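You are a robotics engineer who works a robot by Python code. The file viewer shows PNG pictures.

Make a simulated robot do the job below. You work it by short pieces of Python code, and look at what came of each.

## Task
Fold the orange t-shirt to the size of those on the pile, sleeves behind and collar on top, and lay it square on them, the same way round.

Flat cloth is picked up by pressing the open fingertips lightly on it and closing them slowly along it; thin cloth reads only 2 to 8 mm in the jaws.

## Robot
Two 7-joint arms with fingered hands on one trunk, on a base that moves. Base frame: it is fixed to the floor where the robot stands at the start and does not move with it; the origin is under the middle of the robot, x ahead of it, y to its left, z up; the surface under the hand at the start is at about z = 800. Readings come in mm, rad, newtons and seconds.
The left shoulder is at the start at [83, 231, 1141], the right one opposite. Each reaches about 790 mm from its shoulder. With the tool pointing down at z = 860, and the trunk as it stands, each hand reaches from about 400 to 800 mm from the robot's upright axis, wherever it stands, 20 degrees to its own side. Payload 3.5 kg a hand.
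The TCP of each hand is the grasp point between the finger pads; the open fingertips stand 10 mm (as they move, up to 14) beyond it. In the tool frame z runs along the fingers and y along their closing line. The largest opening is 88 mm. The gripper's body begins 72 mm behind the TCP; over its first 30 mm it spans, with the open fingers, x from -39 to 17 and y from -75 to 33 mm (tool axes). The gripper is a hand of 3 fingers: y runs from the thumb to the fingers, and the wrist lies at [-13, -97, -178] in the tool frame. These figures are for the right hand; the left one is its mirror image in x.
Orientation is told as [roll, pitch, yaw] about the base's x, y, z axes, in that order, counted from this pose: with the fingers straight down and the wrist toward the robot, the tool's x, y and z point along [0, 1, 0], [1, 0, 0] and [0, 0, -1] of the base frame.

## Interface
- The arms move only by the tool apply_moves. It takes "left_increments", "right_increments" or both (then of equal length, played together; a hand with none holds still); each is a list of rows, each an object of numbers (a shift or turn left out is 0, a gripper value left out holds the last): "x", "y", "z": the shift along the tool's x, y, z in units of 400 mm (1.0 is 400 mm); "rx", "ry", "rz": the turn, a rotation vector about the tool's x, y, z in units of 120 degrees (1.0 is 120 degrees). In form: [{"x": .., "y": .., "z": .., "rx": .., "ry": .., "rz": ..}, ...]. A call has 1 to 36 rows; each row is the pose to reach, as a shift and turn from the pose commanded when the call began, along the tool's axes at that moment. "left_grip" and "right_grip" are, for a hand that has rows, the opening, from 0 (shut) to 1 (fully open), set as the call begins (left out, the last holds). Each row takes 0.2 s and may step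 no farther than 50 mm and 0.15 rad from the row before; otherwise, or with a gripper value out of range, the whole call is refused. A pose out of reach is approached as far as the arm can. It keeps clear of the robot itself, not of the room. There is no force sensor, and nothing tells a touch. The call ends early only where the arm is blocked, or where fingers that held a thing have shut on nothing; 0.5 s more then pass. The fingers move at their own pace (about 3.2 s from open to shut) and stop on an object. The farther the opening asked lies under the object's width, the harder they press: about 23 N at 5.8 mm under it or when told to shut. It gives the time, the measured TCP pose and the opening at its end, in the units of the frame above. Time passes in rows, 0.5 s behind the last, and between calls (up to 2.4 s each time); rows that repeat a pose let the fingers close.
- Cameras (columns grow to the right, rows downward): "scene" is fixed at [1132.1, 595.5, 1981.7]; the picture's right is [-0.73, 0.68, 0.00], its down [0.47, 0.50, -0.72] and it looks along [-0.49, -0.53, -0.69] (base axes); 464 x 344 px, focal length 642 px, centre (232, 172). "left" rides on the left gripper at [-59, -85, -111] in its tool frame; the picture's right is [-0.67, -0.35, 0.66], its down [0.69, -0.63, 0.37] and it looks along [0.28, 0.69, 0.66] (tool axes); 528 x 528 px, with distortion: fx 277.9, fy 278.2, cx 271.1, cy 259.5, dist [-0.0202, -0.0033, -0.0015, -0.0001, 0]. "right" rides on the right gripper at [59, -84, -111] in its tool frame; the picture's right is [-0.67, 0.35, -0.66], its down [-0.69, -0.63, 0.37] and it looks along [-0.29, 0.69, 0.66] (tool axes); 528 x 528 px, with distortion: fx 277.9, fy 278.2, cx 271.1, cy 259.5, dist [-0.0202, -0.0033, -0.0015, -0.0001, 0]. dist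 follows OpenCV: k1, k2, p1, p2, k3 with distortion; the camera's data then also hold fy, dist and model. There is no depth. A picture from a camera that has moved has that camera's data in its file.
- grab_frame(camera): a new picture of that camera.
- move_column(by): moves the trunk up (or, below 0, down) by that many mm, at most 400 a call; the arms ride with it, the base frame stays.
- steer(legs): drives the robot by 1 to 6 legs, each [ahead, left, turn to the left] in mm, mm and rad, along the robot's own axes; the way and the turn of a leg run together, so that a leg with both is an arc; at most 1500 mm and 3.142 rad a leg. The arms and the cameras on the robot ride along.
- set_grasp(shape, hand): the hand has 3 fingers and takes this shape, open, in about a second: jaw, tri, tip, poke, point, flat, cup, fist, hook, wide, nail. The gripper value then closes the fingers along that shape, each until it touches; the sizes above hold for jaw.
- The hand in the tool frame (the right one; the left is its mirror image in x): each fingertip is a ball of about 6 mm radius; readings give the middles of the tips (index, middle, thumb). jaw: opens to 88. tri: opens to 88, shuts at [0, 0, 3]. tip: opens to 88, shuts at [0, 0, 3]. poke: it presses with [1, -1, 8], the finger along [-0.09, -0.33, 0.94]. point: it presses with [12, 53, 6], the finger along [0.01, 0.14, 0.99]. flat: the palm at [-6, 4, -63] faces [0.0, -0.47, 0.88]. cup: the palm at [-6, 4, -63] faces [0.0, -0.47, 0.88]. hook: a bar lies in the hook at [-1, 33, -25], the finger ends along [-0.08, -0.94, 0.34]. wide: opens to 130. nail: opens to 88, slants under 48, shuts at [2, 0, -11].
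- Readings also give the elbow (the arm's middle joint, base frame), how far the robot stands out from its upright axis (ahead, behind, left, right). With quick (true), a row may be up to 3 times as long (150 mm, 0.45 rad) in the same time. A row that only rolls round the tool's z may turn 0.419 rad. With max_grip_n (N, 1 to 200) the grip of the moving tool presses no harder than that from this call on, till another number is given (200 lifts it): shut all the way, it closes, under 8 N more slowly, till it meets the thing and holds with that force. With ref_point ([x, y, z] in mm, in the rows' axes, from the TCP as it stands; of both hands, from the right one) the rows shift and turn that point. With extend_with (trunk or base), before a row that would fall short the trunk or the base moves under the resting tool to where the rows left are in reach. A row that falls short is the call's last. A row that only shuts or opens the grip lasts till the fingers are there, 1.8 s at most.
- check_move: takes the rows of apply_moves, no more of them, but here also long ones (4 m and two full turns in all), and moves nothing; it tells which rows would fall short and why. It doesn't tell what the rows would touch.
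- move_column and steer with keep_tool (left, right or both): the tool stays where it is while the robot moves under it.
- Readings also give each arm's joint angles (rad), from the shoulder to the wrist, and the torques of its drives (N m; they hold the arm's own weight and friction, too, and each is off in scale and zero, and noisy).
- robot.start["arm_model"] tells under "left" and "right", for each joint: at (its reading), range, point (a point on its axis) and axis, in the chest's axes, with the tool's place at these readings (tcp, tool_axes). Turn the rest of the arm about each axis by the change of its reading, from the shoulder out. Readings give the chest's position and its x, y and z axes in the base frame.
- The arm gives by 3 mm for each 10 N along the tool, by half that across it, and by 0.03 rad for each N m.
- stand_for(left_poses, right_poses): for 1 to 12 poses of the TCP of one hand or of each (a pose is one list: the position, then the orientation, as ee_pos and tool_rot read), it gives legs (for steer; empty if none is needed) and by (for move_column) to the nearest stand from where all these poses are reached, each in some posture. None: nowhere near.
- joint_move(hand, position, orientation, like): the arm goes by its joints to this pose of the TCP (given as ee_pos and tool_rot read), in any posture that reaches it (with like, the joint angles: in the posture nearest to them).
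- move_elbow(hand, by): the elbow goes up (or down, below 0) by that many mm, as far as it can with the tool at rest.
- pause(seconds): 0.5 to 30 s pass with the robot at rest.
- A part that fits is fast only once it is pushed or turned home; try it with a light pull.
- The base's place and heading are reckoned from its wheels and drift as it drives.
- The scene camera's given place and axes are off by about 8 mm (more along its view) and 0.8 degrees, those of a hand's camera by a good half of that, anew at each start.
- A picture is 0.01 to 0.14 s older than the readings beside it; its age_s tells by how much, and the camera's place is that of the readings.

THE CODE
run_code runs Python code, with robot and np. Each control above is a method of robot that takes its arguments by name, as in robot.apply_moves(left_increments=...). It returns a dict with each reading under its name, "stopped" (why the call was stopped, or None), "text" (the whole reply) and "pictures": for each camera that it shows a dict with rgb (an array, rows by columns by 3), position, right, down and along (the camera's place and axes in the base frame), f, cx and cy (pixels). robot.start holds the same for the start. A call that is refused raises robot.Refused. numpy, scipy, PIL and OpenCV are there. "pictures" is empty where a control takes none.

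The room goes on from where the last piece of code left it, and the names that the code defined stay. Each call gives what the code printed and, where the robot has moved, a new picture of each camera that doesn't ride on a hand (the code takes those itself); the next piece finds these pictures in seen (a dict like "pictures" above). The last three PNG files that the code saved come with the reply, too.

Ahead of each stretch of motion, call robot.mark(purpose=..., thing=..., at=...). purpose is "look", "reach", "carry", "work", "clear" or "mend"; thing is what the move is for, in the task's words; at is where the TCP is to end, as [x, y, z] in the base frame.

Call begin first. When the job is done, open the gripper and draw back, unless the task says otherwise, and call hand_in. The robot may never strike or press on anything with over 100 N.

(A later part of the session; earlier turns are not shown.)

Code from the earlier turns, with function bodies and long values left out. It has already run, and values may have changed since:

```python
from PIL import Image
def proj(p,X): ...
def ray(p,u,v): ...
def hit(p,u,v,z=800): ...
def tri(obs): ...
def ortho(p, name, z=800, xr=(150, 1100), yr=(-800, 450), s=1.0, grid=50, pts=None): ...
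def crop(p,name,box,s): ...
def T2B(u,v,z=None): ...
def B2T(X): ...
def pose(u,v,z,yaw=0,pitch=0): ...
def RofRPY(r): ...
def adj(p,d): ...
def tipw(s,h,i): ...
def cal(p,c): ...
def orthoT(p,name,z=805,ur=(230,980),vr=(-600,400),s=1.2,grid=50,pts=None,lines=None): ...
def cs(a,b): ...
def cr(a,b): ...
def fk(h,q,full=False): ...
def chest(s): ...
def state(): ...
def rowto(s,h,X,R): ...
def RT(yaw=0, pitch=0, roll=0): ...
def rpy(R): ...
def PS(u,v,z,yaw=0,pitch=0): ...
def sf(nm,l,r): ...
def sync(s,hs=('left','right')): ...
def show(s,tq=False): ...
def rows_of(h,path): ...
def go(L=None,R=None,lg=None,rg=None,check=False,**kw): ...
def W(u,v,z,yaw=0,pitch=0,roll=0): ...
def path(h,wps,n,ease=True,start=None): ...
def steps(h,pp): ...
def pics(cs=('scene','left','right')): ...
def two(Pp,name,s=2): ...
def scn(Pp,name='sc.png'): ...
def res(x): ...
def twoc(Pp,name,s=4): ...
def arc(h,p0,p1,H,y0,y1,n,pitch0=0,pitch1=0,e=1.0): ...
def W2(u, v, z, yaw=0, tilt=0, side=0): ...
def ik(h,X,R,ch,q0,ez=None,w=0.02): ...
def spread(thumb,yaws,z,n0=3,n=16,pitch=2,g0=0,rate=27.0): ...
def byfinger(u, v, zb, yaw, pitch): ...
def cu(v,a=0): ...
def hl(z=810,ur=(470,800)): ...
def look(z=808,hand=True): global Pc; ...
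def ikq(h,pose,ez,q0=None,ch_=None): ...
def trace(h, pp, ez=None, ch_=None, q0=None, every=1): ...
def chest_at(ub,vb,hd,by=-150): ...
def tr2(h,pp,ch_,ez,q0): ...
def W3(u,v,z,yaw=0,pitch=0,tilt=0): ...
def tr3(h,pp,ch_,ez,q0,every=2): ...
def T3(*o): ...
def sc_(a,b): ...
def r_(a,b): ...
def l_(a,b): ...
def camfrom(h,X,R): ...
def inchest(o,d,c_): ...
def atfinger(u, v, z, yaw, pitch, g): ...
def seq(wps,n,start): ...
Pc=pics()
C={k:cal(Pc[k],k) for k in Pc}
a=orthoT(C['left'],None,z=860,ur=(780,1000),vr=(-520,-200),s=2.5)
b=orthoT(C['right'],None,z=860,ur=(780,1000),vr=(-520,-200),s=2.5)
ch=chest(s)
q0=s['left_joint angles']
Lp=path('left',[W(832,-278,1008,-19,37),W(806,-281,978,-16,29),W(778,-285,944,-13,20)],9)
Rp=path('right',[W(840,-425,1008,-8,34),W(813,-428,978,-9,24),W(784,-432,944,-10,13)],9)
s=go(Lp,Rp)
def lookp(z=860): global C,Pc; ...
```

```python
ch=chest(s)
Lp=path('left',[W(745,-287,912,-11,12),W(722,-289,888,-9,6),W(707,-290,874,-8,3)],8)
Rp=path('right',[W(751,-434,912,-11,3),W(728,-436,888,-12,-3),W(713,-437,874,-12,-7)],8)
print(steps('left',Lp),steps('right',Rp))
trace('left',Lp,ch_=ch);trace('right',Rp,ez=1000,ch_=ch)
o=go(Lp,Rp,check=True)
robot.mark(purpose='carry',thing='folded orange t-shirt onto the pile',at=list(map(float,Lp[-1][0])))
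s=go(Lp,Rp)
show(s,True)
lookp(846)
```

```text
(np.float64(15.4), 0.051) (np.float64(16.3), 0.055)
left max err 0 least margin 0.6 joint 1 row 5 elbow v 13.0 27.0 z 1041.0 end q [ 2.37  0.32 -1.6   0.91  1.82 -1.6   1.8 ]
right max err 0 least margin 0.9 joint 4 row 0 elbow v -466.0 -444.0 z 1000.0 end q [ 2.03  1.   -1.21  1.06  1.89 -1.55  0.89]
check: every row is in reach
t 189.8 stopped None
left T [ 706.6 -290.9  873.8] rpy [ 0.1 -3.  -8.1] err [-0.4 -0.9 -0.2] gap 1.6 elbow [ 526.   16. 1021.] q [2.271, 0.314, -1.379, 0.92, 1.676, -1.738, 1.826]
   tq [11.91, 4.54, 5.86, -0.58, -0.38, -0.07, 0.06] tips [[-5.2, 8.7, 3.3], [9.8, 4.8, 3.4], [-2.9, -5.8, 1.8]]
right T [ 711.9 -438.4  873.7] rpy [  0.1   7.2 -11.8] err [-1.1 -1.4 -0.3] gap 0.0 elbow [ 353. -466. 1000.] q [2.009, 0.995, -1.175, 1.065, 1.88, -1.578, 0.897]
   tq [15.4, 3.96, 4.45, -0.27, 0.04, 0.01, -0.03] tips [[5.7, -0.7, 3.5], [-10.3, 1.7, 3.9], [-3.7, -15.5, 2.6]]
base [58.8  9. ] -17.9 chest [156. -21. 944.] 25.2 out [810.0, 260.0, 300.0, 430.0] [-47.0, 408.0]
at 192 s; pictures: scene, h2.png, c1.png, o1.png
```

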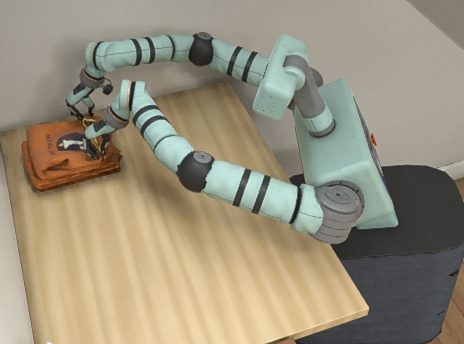

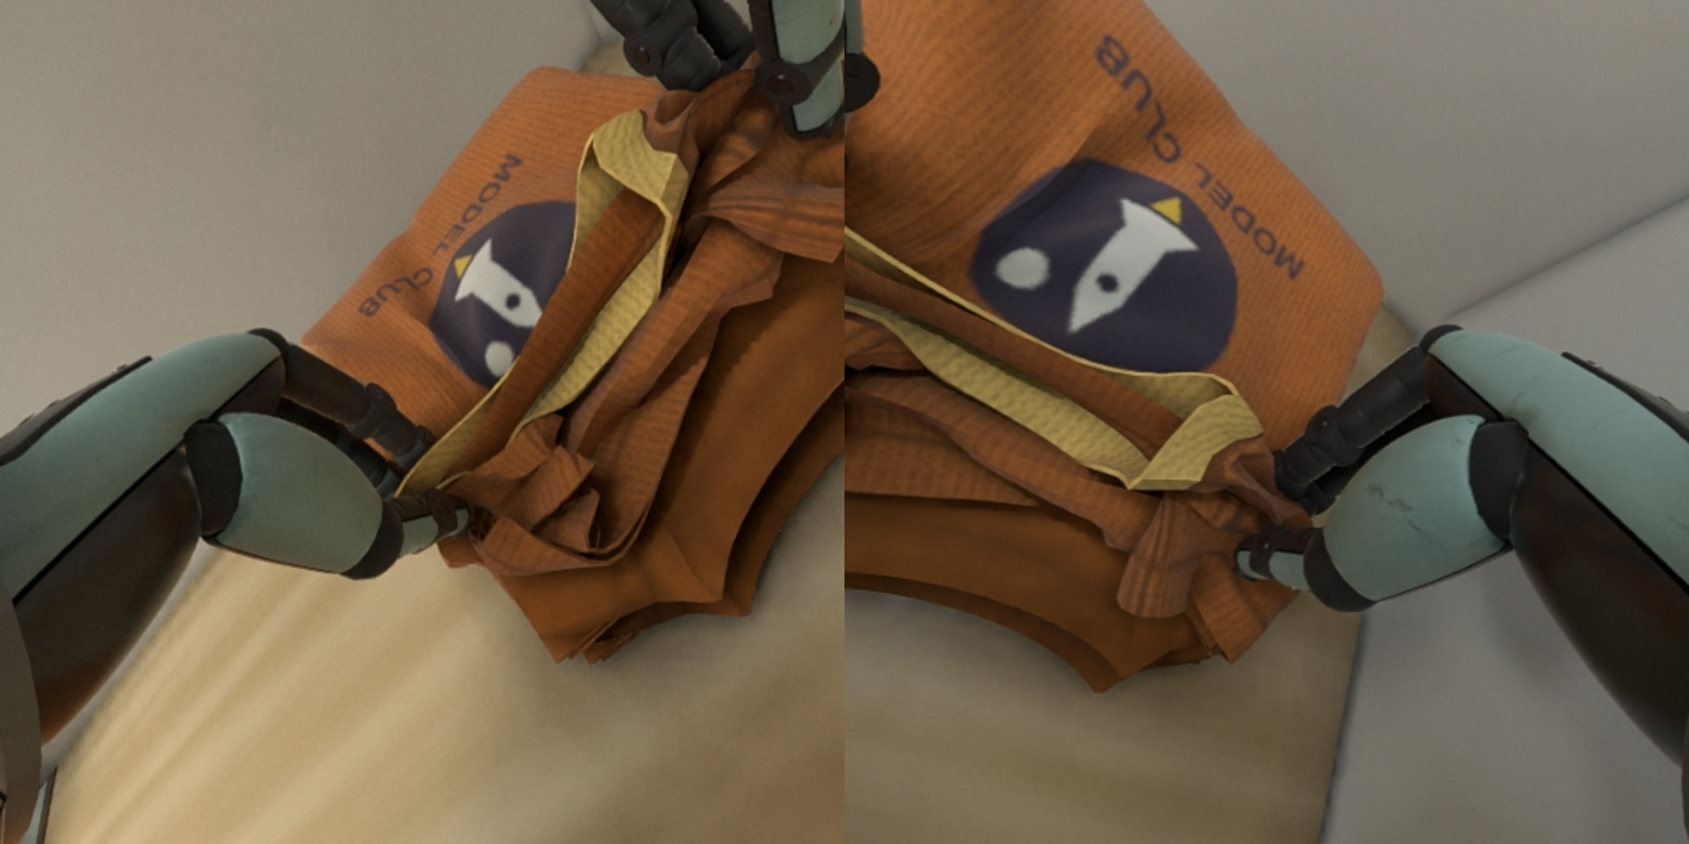

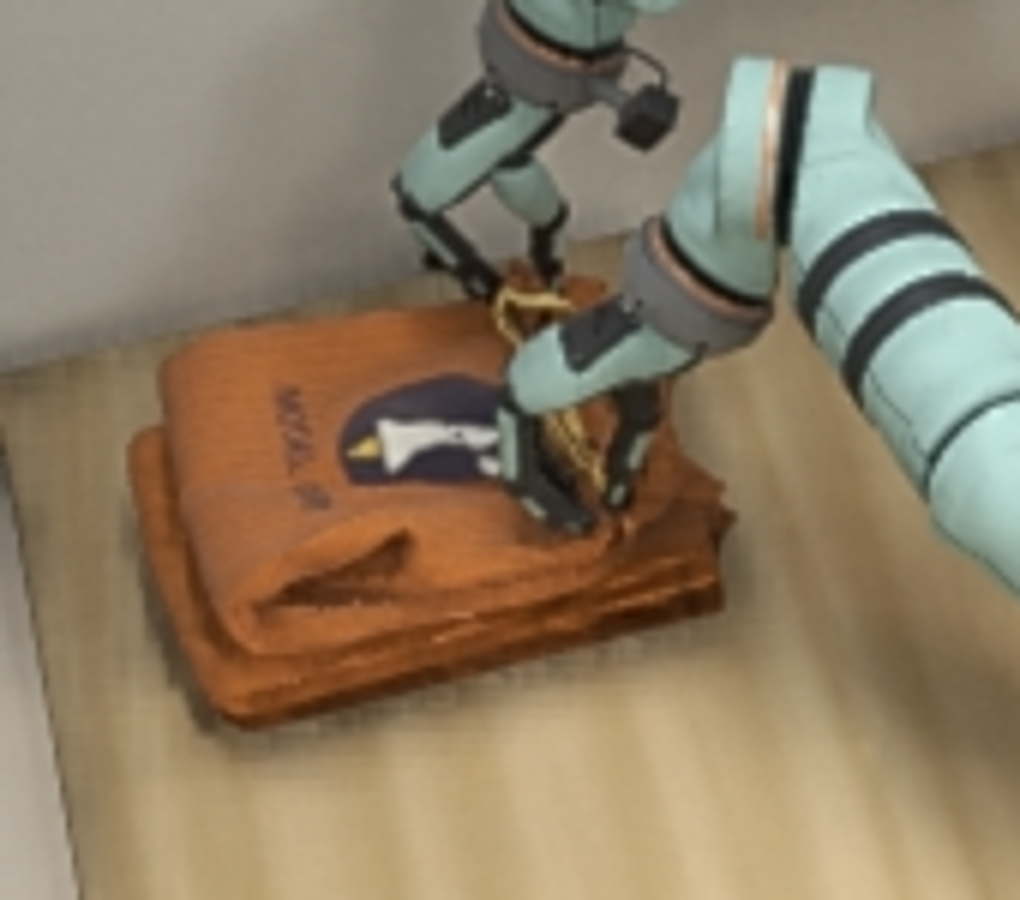

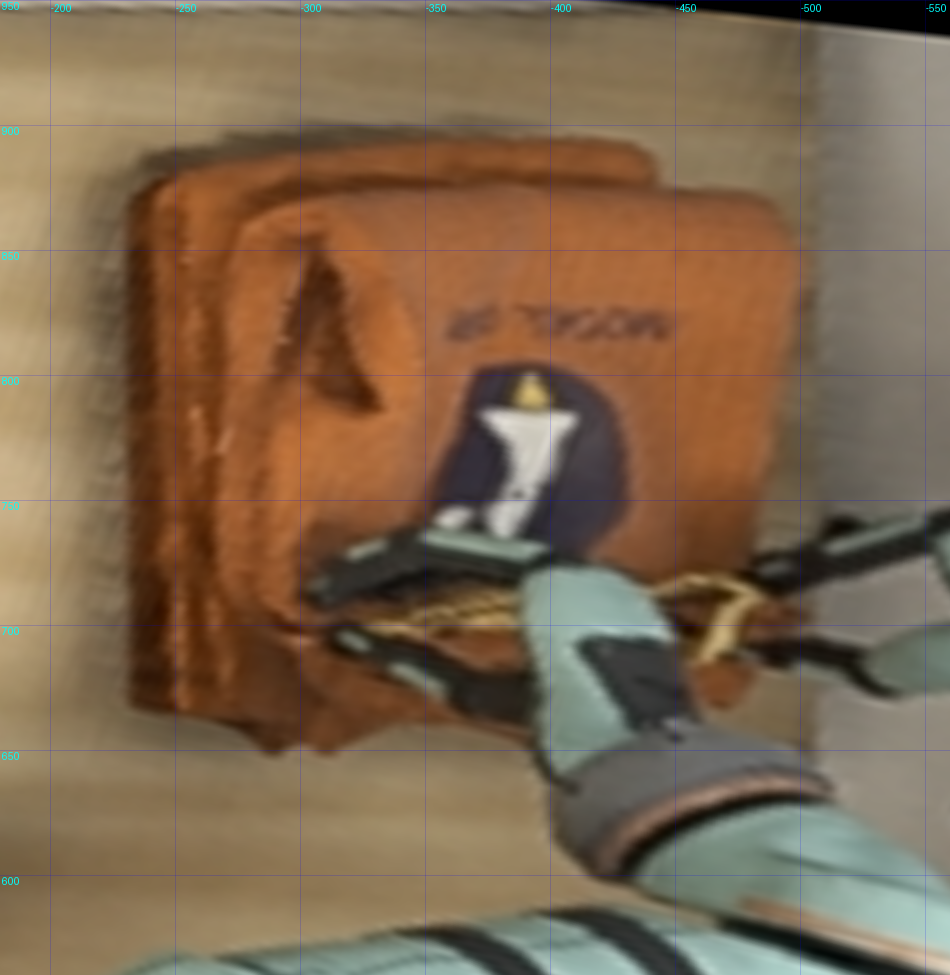

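```python
Play=Pc
for stand in [None,(48,25,-27),(40,20,-24)]:
    c=chest(s) if stand is None else chest_at(*stand)
    print(stand)
    for tgt in [(713,-437,862,-8,2),(688,-435,860,-5,2),(650,-430,865,-5,2),(690,-370,865,0,2),(640,-370,865,0,2)]:
        o=[]
        for ez in (1000,1060,1100):
            q,r=tr2('right',[W(*tgt)],c,ez,s['right_joint angles']);o.append(r[0])
        print(' R',tgt,o)
    for tgt in [(707,-290,862,-3,2),(650,-290,862,0,2),(690,-370,865,0,2),(850,-300,880,-10,25),(850,-420,880,-20,35)]:
        q,r=tr2('left',[W(*tgt)],c,1030,s['left_joint angles']);print(' L',tgt,r,q.round(2))
a=orthoT(C['left'],None,z=850,ur=(600,900),vr=(-520,-220),s=3);b=orthoT(C['right'],None,z=850,ur=(600,900),vr=(-520,-220),s=3)
Image.fromarray(np.hstack([np.array(a),np.array(b)])).save('o1.png')
crop(Pc['left'],'c1.png',(220,220,460,440),4);crop(Pc['right'],'c2.png',(100,210,340,450),4)
```

```text
None
 R (713, -437, 862, -8, 2) [(0.0, 0.97, 1, [330, -492, 1000]), (0.0, 0.65, 1, [325, -474, 1060]), (0.0, 0.29, 3, [329, -445, 1100])]
 R (688, -435, 860, -5, 2) [(0.0, 1.0, 1, [308, -508, 1000]), (0.0, 0.65, 1, [303, -491, 1060]), (0.0, 0.34, 3, [306, -466, 1100])]
 R (650, -430, 865, -5, 2) [(0.0, 0.9, 4, [277, -526, 1000]), (0.0, 0.65, 1, [270, -510, 1060]), (0.0, 0.4, 1, [271, -489, 1100])]
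 R (690, -370, 865, 0, 2) [(0.0, 0.98, 1, [326, -495, 1000]), (0.0, 0.67, 1, [317, -480, 1060]), (0.0, 0.45, 1, [316, -457, 1100])]
 R (640, -370, 865, 0, 2) [(0.0, 0.77, 4, [288, -520, 1000]), (0.0, 0.67, 1, [278, -506, 1060]), (0.0, 0.42, 1, [276, -486, 1100])]
 L (707, -290, 862, -3, 2) [(0.0, 0.63, 1, [517, 2, 1030])] [ 2.34  0.27 -1.58  0.84  1.82 -1.66  1.87]
 L (650, -290, 862, 0, 2) [(0.0, 0.65, 1, [523, 9, 1030])] [ 2.32  0.3  -1.45  1.08  1.83 -1.91  2.2 ]
 L (690, -370, 865, 0, 2) [(29.9, 0.03, 3, [432, -74, 1025])] [ 2.54 -0.13 -2.54  0.39  2.78 -1.38  1.62]
 L (850, -300, 880, -10, 25) [(17.0, 0.03, 3, [494, -27, 1025])] [ 2.43  0.1  -2.54  0.53  2.07 -0.82  1.51]
 L (850, -420, 880, -20, 35) [(73.2, 0.03, 3, [476, -48, 1008])] [ 2.42 -0.   -2.54  0.51  1.68 -0.62  1.73]
(48, 25, -27)
 R (713, -437, 862, -8, 2) [(0.0, 0.82, 4, [324, -437, 1000]), (0.0, 0.44, 5, [324, -410, 1060]), (8.8, 0.03, 5, [323, -382, 1094])]
 R (688, -435, 860, -5, 2) [(0.0, 0.91, 1, [300, -465, 1000]), (0.0, 0.64, 1, [298, -443, 1060]), (0.0, 0.14, 5, [307, -402, 1100])]
 R (650, -430, 865, -5, 2) [(0.0, 0.95, 1, [268, -493, 1000]), (0.0, 0.67, 1, [263, -476, 1060]), (0.0, 0.43, 3, [266, -449, 1100])]
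 R (690, -370, 865, 0, 2) [(0.0, 0.9, 1, [311, -453, 1000]), (0.0, 0.64, 1, [305, -435, 1060]), (0.0, 0.37, 3, [307, -403, 1100])]
 R (640, -370, 865, 0, 2) [(0.0, 0.95, 1, [273, -489, 1000]), (0.0, 0.68, 1, [265, -474, 1060]), (0.0, 0.48, 1, [264, -451, 1100])]
 L (707, -290, 862, -3, 2) [(0.0, 0.71, 1, [550, 10, 1030])] [ 2.25  0.53 -1.52  1.07  1.77 -1.77  2.01]
 L (650, -290, 862, 0, 2) [(0.0, 0.68, 7, [550, 10, 1030])] [ 2.25  0.53 -1.45  1.26  1.84 -2.    2.32]
 L (690, -370, 865, 0, 2) [(9.3, 0.03, 3, [446, -95, 1028])] [ 2.47  0.02 -2.54  0.41  2.73 -1.43  1.64]
 L (850, -300, 880, -10, 25) [(0.0, 0.31, 3, [522, -29, 1030])] [ 2.35  0.35 -2.25  0.63  1.73 -0.96  1.62]
 L (850, -420, 880, -20, 35) [(51.6, 0.03, 3, [491, -67, 1012])] [ 2.36  0.16 -2.54  0.54  1.64 -0.65  1.75]
(40, 20, -24)
 R (713, -437, 862, -8, 2) [(0.0, 0.89, 4, [324, -447, 1000]), (0.0, 0.54, 3, [323, -423, 1060]), (4.8, 0.03, 5, [327, -385, 1097])]
 R (688, -435, 860, -5, 2) [(0.0, 0.93, 1, [301, -473, 1000]), (0.0, 0.65, 1, [298, -452, 1060]), (0.0, 0.2, 3, [305, -416, 1100])]
 R (650, -430, 865, -5, 2) [(0.0, 0.97, 1, [269, -499, 1000]), (0.0, 0.67, 1, [264, -483, 1060]), (0.0, 0.42, 3, [266, -457, 1100])]
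 R (690, -370, 865, 0, 2) [(0.0, 0.92, 1, [313, -460, 1000]), (0.0, 0.65, 1, [307, -443, 1060]), (0.0, 0.39, 3, [308, -413, 1100])]
 R (640, -370, 865, 0, 2) [(0.0, 0.97, 1, [275, -495, 1000]), (0.0, 0.68, 1, [267, -480, 1060]), (0.0, 0.48, 1, [266, -457, 1100])]
 L (707, -290, 862, -3, 2) [(0.0, 0.69, 1, [526, 4, 1030])] [ 2.28  0.43 -1.56  0.93  1.78 -1.69  1.91]
 L (650, -290, 862, 0, 2) [(0.0, 0.7, 1, [529, 9, 1030])] [ 2.27  0.45 -1.46  1.16  1.82 -1.93  2.23]
 L (690, -370, 865, 0, 2) [(21.1, 0.03, 3, [434, -85, 1026])] [ 2.48 -0.02 -2.54  0.4   2.73 -1.39  1.62]
 L (850, -300, 880, -10, 25) [(10.5, 0.03, 3, [496, -35, 1026])] [ 2.39  0.23 -2.54  0.54  2.03 -0.83  1.51]
 L (850, -420, 880, -20, 35) [(65.2, 0.03, 3, [478, -58, 1009])] [ 2.37  0.12 -2.54  0.52  1.64 -0.62  1.73]
at 192 s; pictures: o1.png, c1.png, c2.png
```

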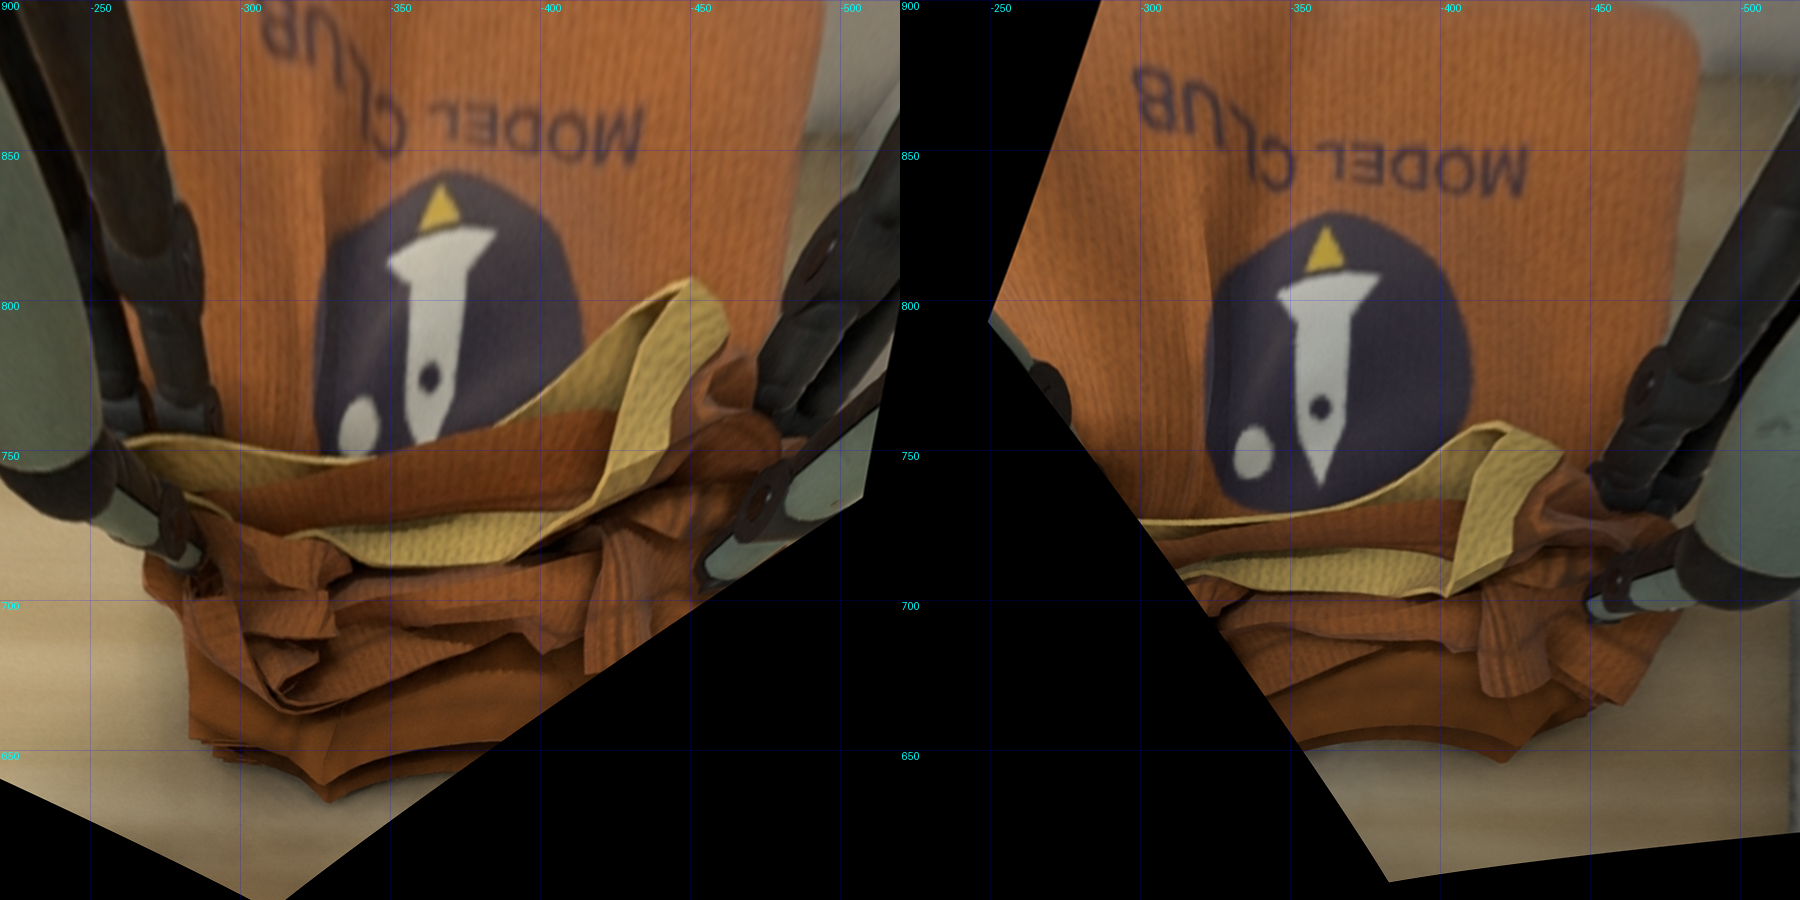

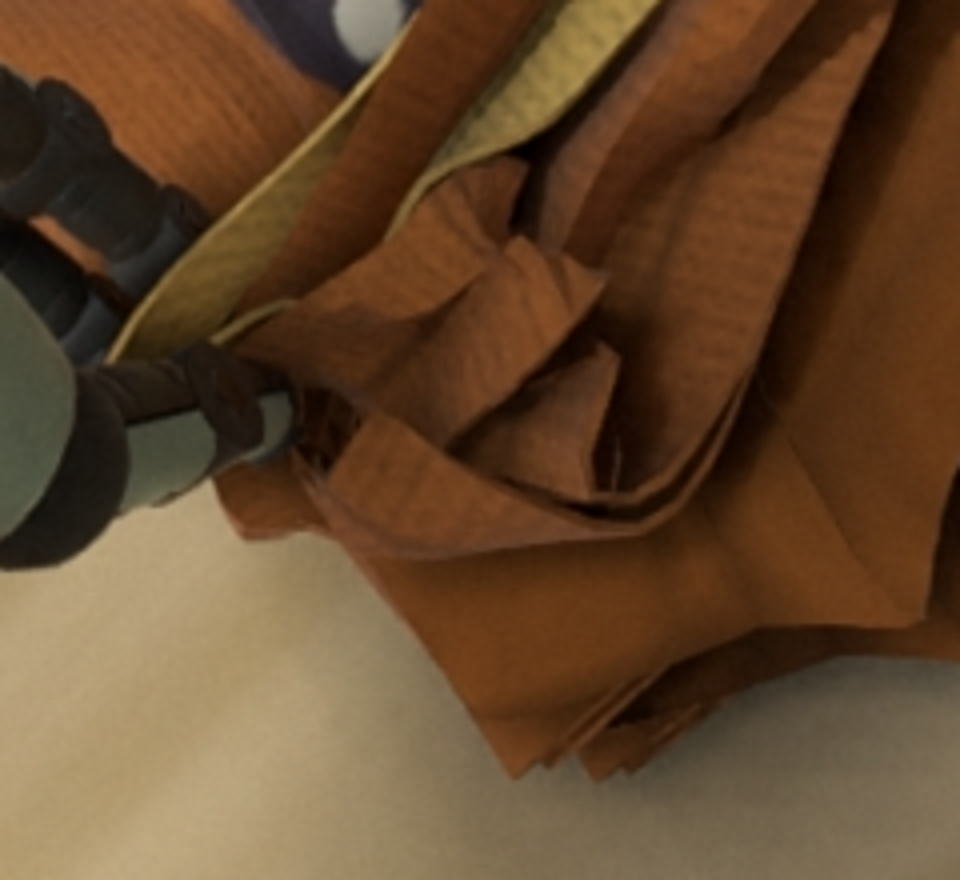

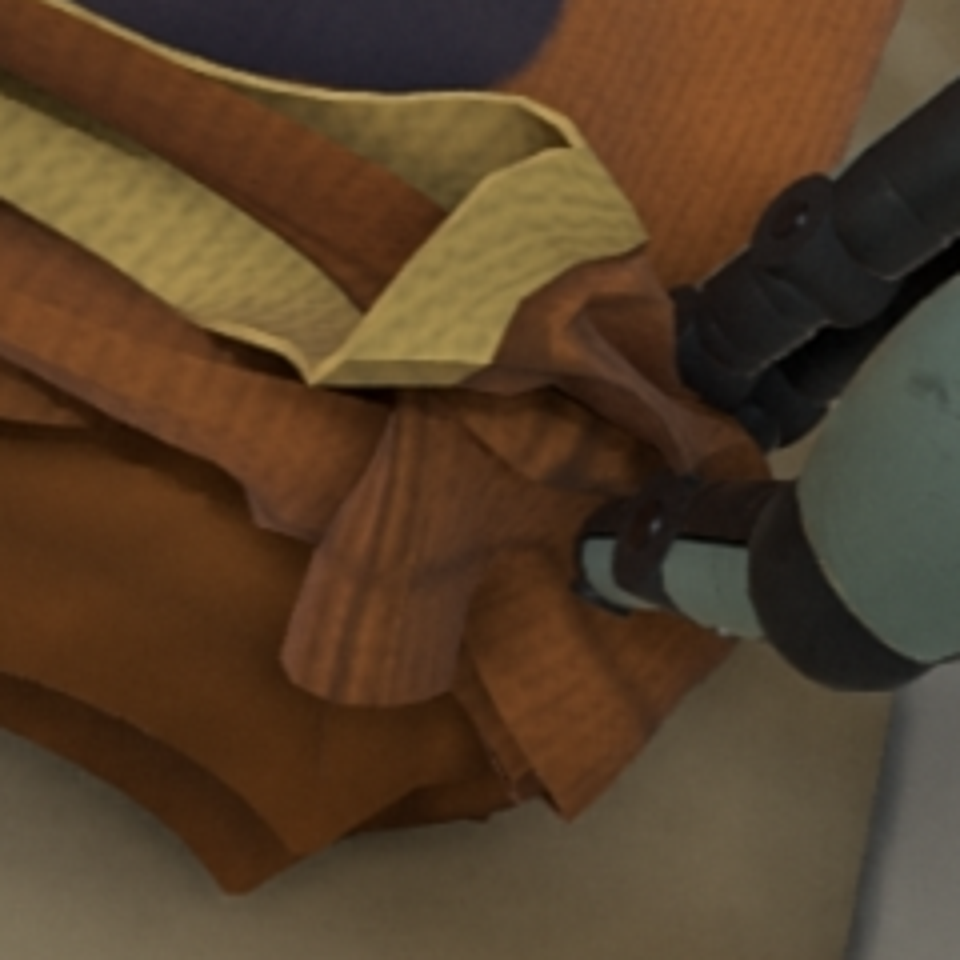

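```python
robot.mark(purpose='carry',thing='folded orange t-shirt onto the pile',at=list(map(float,T2B(715,-291,859))))
s=robot.move_elbow(hand='right',by=95)
show(s)
ch=chest(s)
Lp=path('left',[W(716,-291,859,-3,2)],4)
Rp=path('right',[W(722,-437,859,-2,1)],4)
print(steps('left',Lp),steps('right',Rp))
trace('left',Lp,ch_=ch);trace('right',Rp,ch_=ch)
o=go(Lp,Rp,check=True)
```

```text
t 193.0 stopped None
left T [ 706.2 -290.9  873.7] rpy [ 0.2 -2.9 -8.2] err [-0.8 -0.9 -0.3] gap 1.6 elbow [ 526.   15. 1022.] q [2.278, 0.314, -1.389, 0.916, 1.686, -1.735, 1.824]
right T [ 712.1 -438.1  874.1] rpy [  0.2   7.1 -11.8] err [-0.9 -1.1  0.1] gap 0.0 elbow [ 345. -426. 1096.] q [2.501, 0.941, -2.222, 1.059, 2.459, -1.049, 0.602]
base [58.8  9. ] -17.9 chest [157. -21. 943.] 25.2 out [810.0, 260.0, 300.0, 400.0] [-47.0, 408.0]
(np.float64(5.2), 0.026) (np.float64(5.2), 0.066)
left max err 0 least margin 0.65 joint 2 row 3 elbow v -3.0 10.0 z 1022.0 end q [ 2.32  0.25 -1.55  0.78  1.79 -1.65  1.83]
right max err 0 least margin 0.24 joint 3 row 3 elbow v -435.0 -425.0 z 1096.0 end q [ 2.52  0.97 -2.33  1.16  2.49 -0.72  0.3 ]
check: every row is in reach
at 193 s; pictures: scene
```

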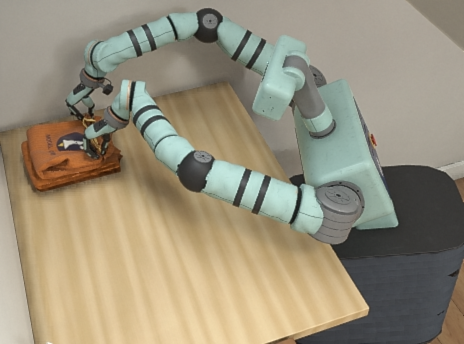

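```python
s=go(Lp,Rp)
show(s,True)
lookp(846)
```

```text
t 194.2 stopped None
left T [ 713.7 -292.6  861.2] rpy [ 0.  -2.3 -3.1] err [-2.3 -1.6  2.2] gap 1.5 elbow [ 517.   -0. 1011.] q [2.265, 0.246, -1.4, 0.785, 1.684, -1.742, 1.847]
   tq [8.78, 4.52, 2.72, -1.54, -0.24, -0.07, -0.09] tips [[-6.2, 7.7, 2.9], [9.8, 4.8, 3.4], [-2.9, -5.8, 1.8]]
right T [ 719.  -438.6  862. ] rpy [-0.1 -1.  -2.2] err [-3.  -1.6  3. ] gap 0.0 elbow [ 332. -451. 1081.] q [2.435, 1.038, -2.119, 1.176, 2.29, -0.834, 0.435]
   tq [11.43, -0.31, 3.4, -2.18, 0.18, 0.24, -0.02] tips [[5.4, -0.8, 2.8], [-8.5, 0.7, 4.5], [-3.5, -16.0, 2.6]]
base [58.7  8.9] -17.9 chest [154. -20. 943.] 25.1 out [800.0, 260.0, 300.0, 430.0] [-47.0, 408.0]
at 196 s; pictures: scene, h2.png, c1.png, o1.png
```

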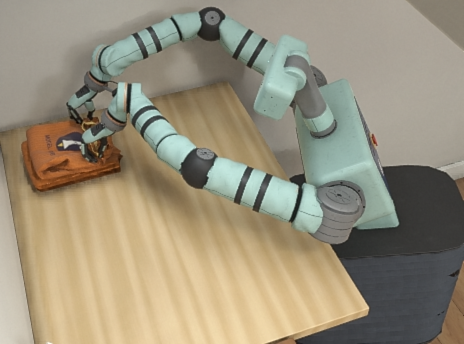

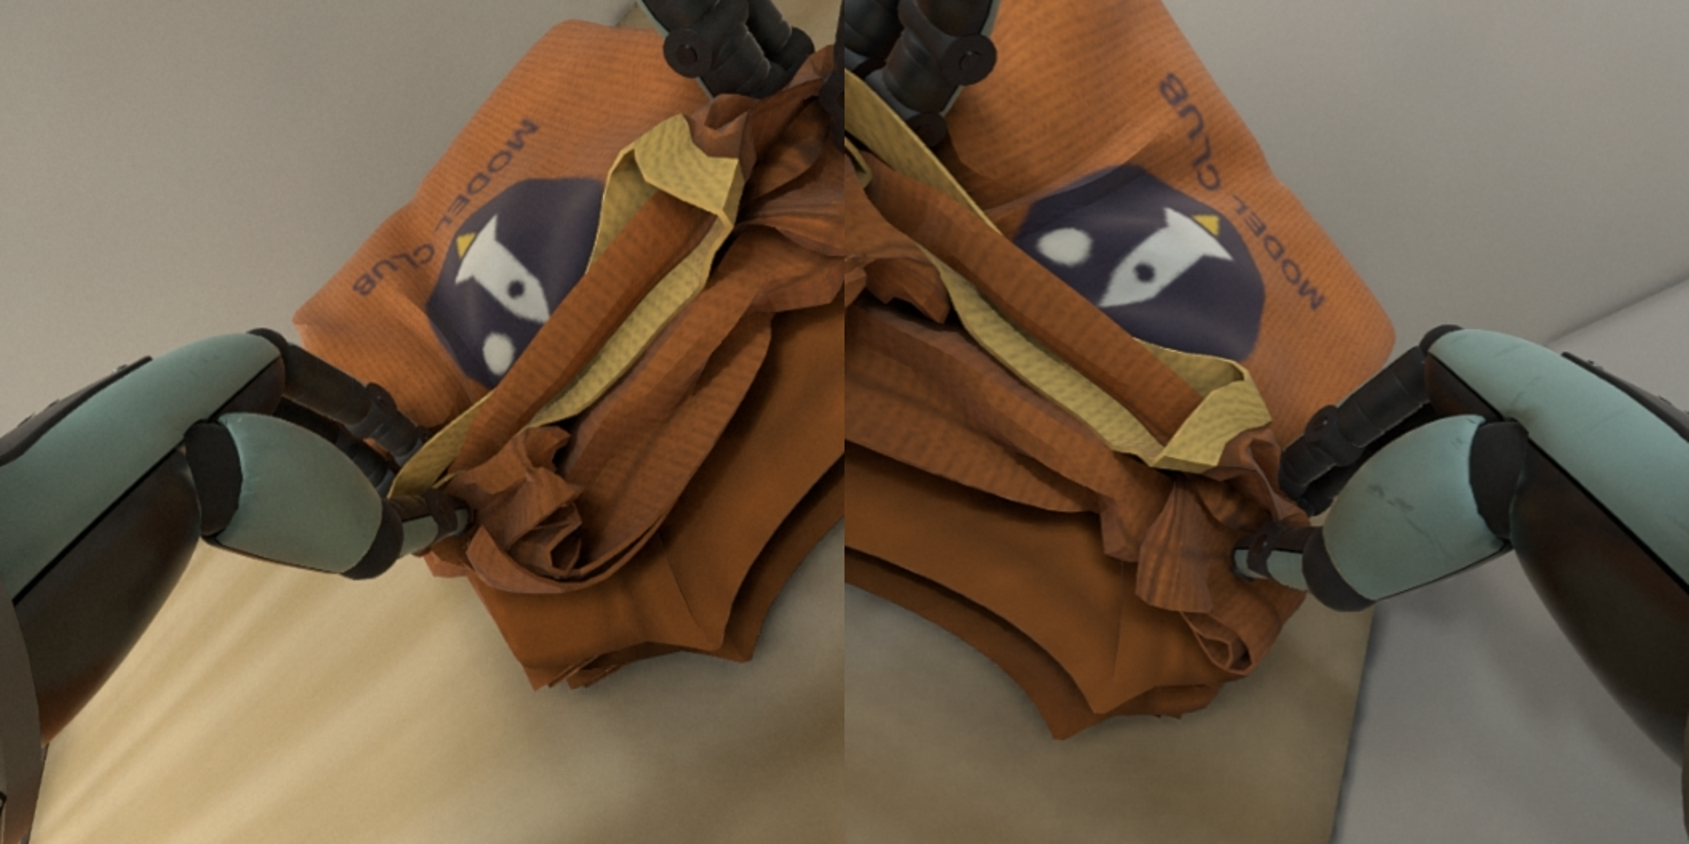

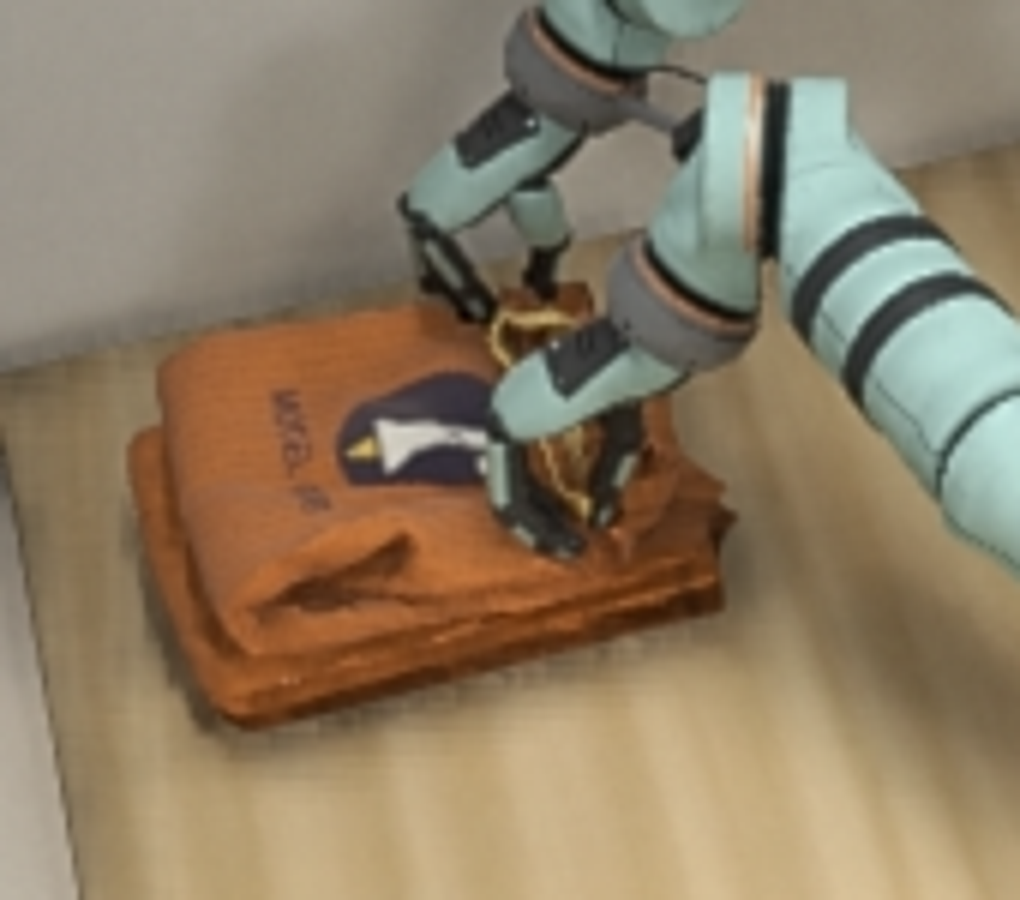

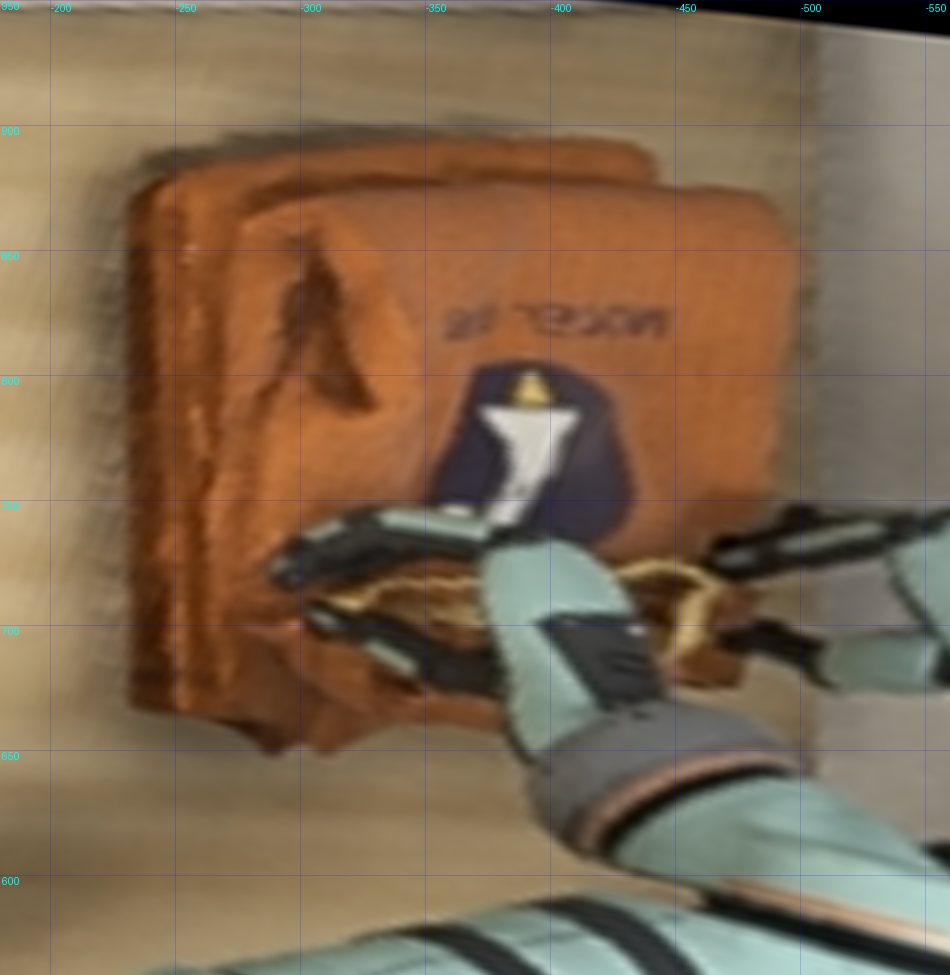

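```python
ch=chest(s)
Lp=path('left',[W(693,-291,860,-2,3)],8,ease=False);Rp=path('right',[W(699,-437,860,-2,2)],8,ease=False)
Lp+=[Lp[-1]];Rp+=[Rp[-1]]
trace('left',Lp,ch_=ch);trace('right',Rp,ch_=ch)
o=go(Lp,Rp,check=True)
robot.mark(purpose='work',thing='hem of the folded orange t-shirt',at=list(map(float,Lp[-1][0])))
s=go(Lp,Rp,lg=0.5,rg=0.48)
show(s,True)
lookp(846)
```

```text
left max err 0 least margin 0.64 joint 2 row 0 elbow v -2.0 4.0 z 1011.0 end q [ 2.26  0.27 -1.39  0.9   1.69 -1.82  1.98]
right max err 0 least margin 0.41 joint 3 row 0 elbow v -469.0 -450.0 z 1081.0 end q [ 2.44  1.13 -2.08  1.32  2.15 -0.8   0.52]
check: every row is in reach
t 197.9 stopped None
left T [ 692.6 -292.   860.3] rpy [ 0.1 -3.  -2. ] err [-0.4 -1.   0.3] gap 23.4 elbow [ 521.    8. 1018.] q [2.279, 0.283, -1.415, 0.934, 1.716, -1.82, 2.004]
   tq [11.33, 4.17, 5.37, -1.1, -0.16, 0.01, -0.07] tips [[-3.7, 16.8, 3.0], [8.1, 20.2, 2.7], [-0.3, -11.9, 0.6]]
right T [ 698.  -438.4  860.7] rpy [-0.2 -2.  -1.7] err [-1.  -1.4  0.7] gap 23.8 elbow [ 307. -465. 1093.] q [2.499, 1.126, -2.164, 1.342, 2.189, -0.77, 0.503]
   tq [12.96, 0.55, 4.19, -3.0, 0.08, 0.17, -0.02] tips [[4.6, 16.7, 3.3], [-8.9, 20.5, 3.0], [-0.3, -11.6, 1.0]]
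base [58.8  9. ] -17.9 chest [157. -21. 943.] 25.3 out [800.0, 260.0, 300.0, 460.0] [-47.0, 408.0]
at 199 s; pictures: scene, h2.png, c1.png, o1.png
```

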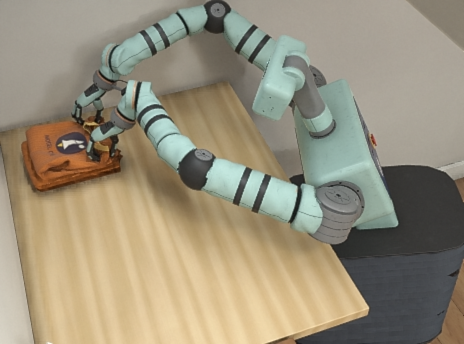

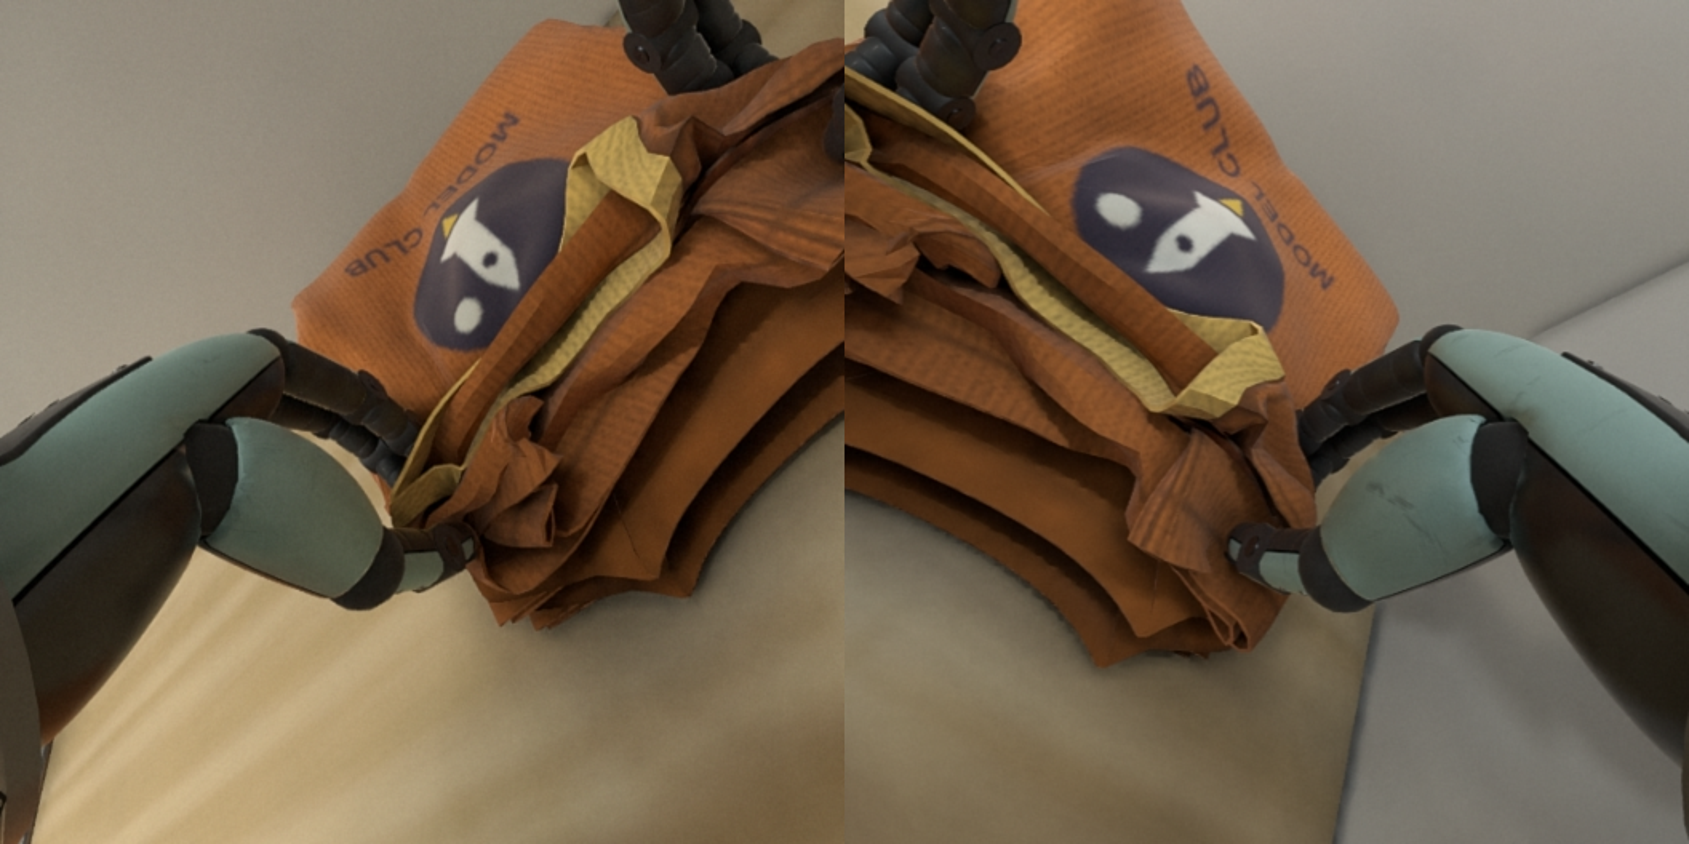

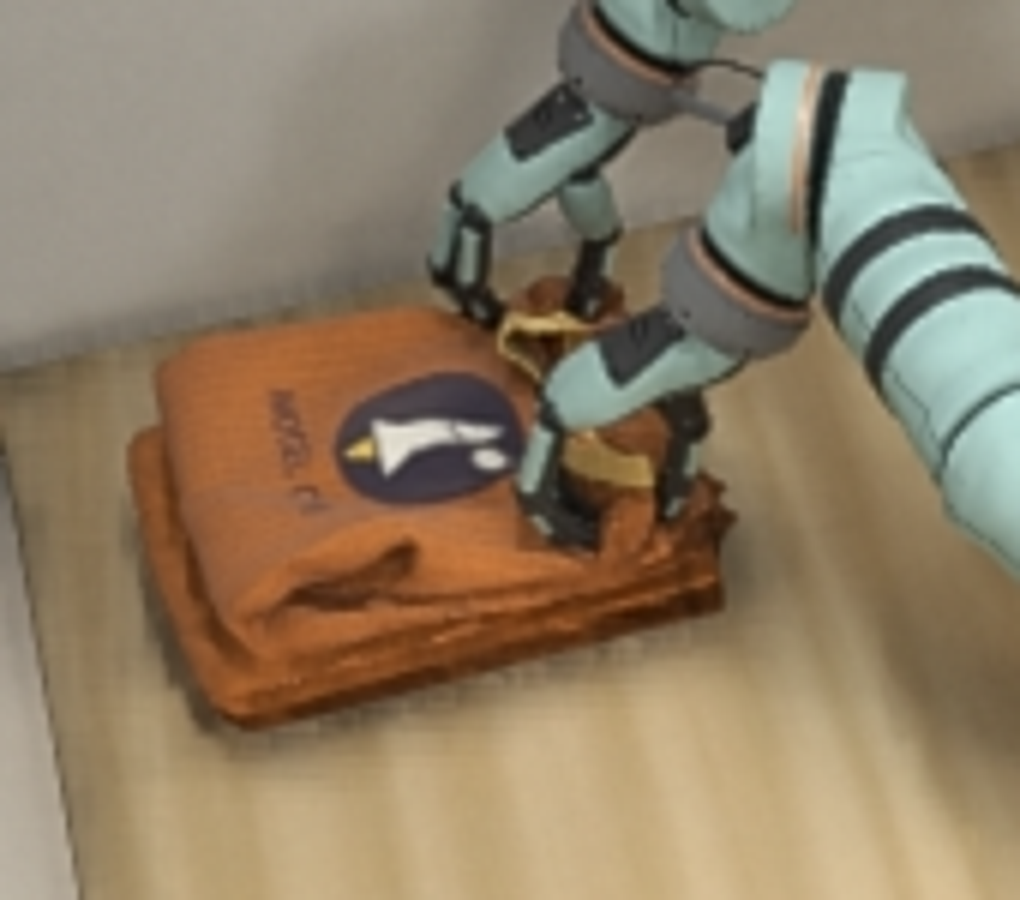

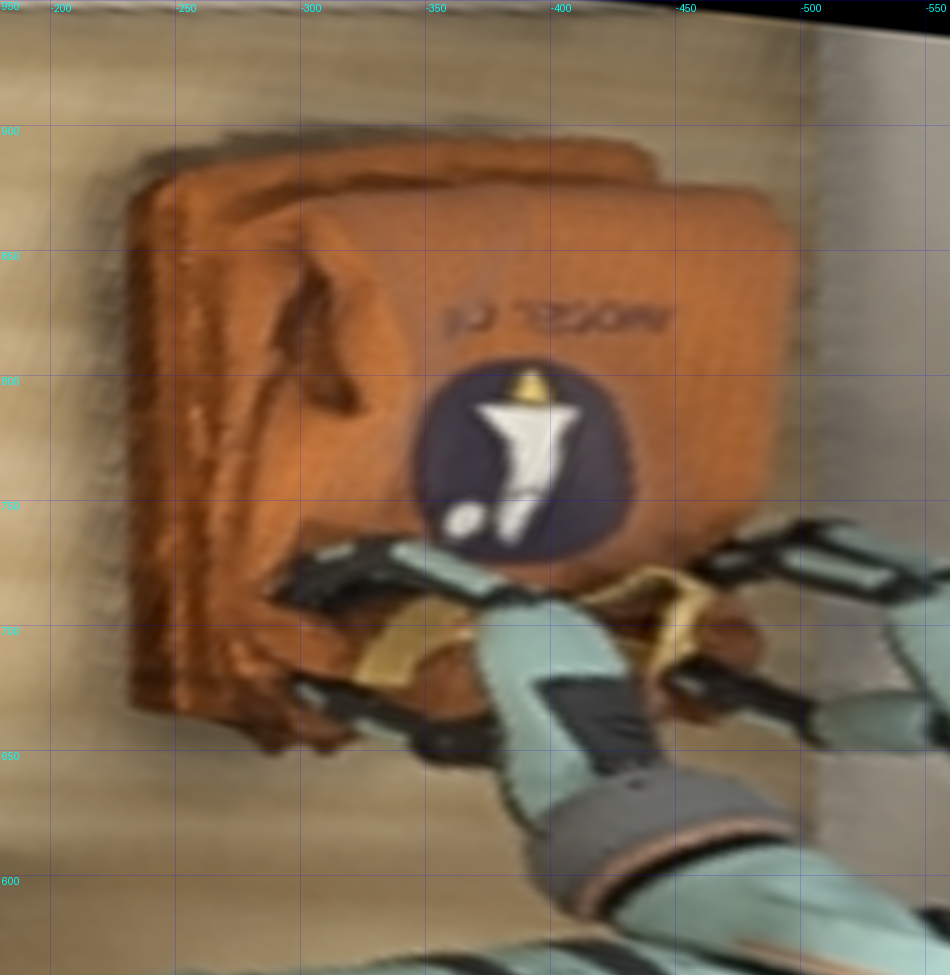

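```python
g=robot.grab_frame(camera='left');print(g['text'][:1500])
a=orthoT(C['left'],None,z=855,ur=(600,900),vr=(-520,-220),s=3);b=orthoT(C['right'],None,z=855,ur=(600,900),vr=(-520,-220),s=3)
Image.fromarray(np.hstack([np.array(a),np.array(b)])).save('o1.png')
crop(Pc['left'],'c1.png',(220,200,460,420),4);crop(Pc['right'],'c2.png',(100,180,340,420),4)
```

```text
taken
at 199 s; pictures: o1.png, c1.png, c2.png
```

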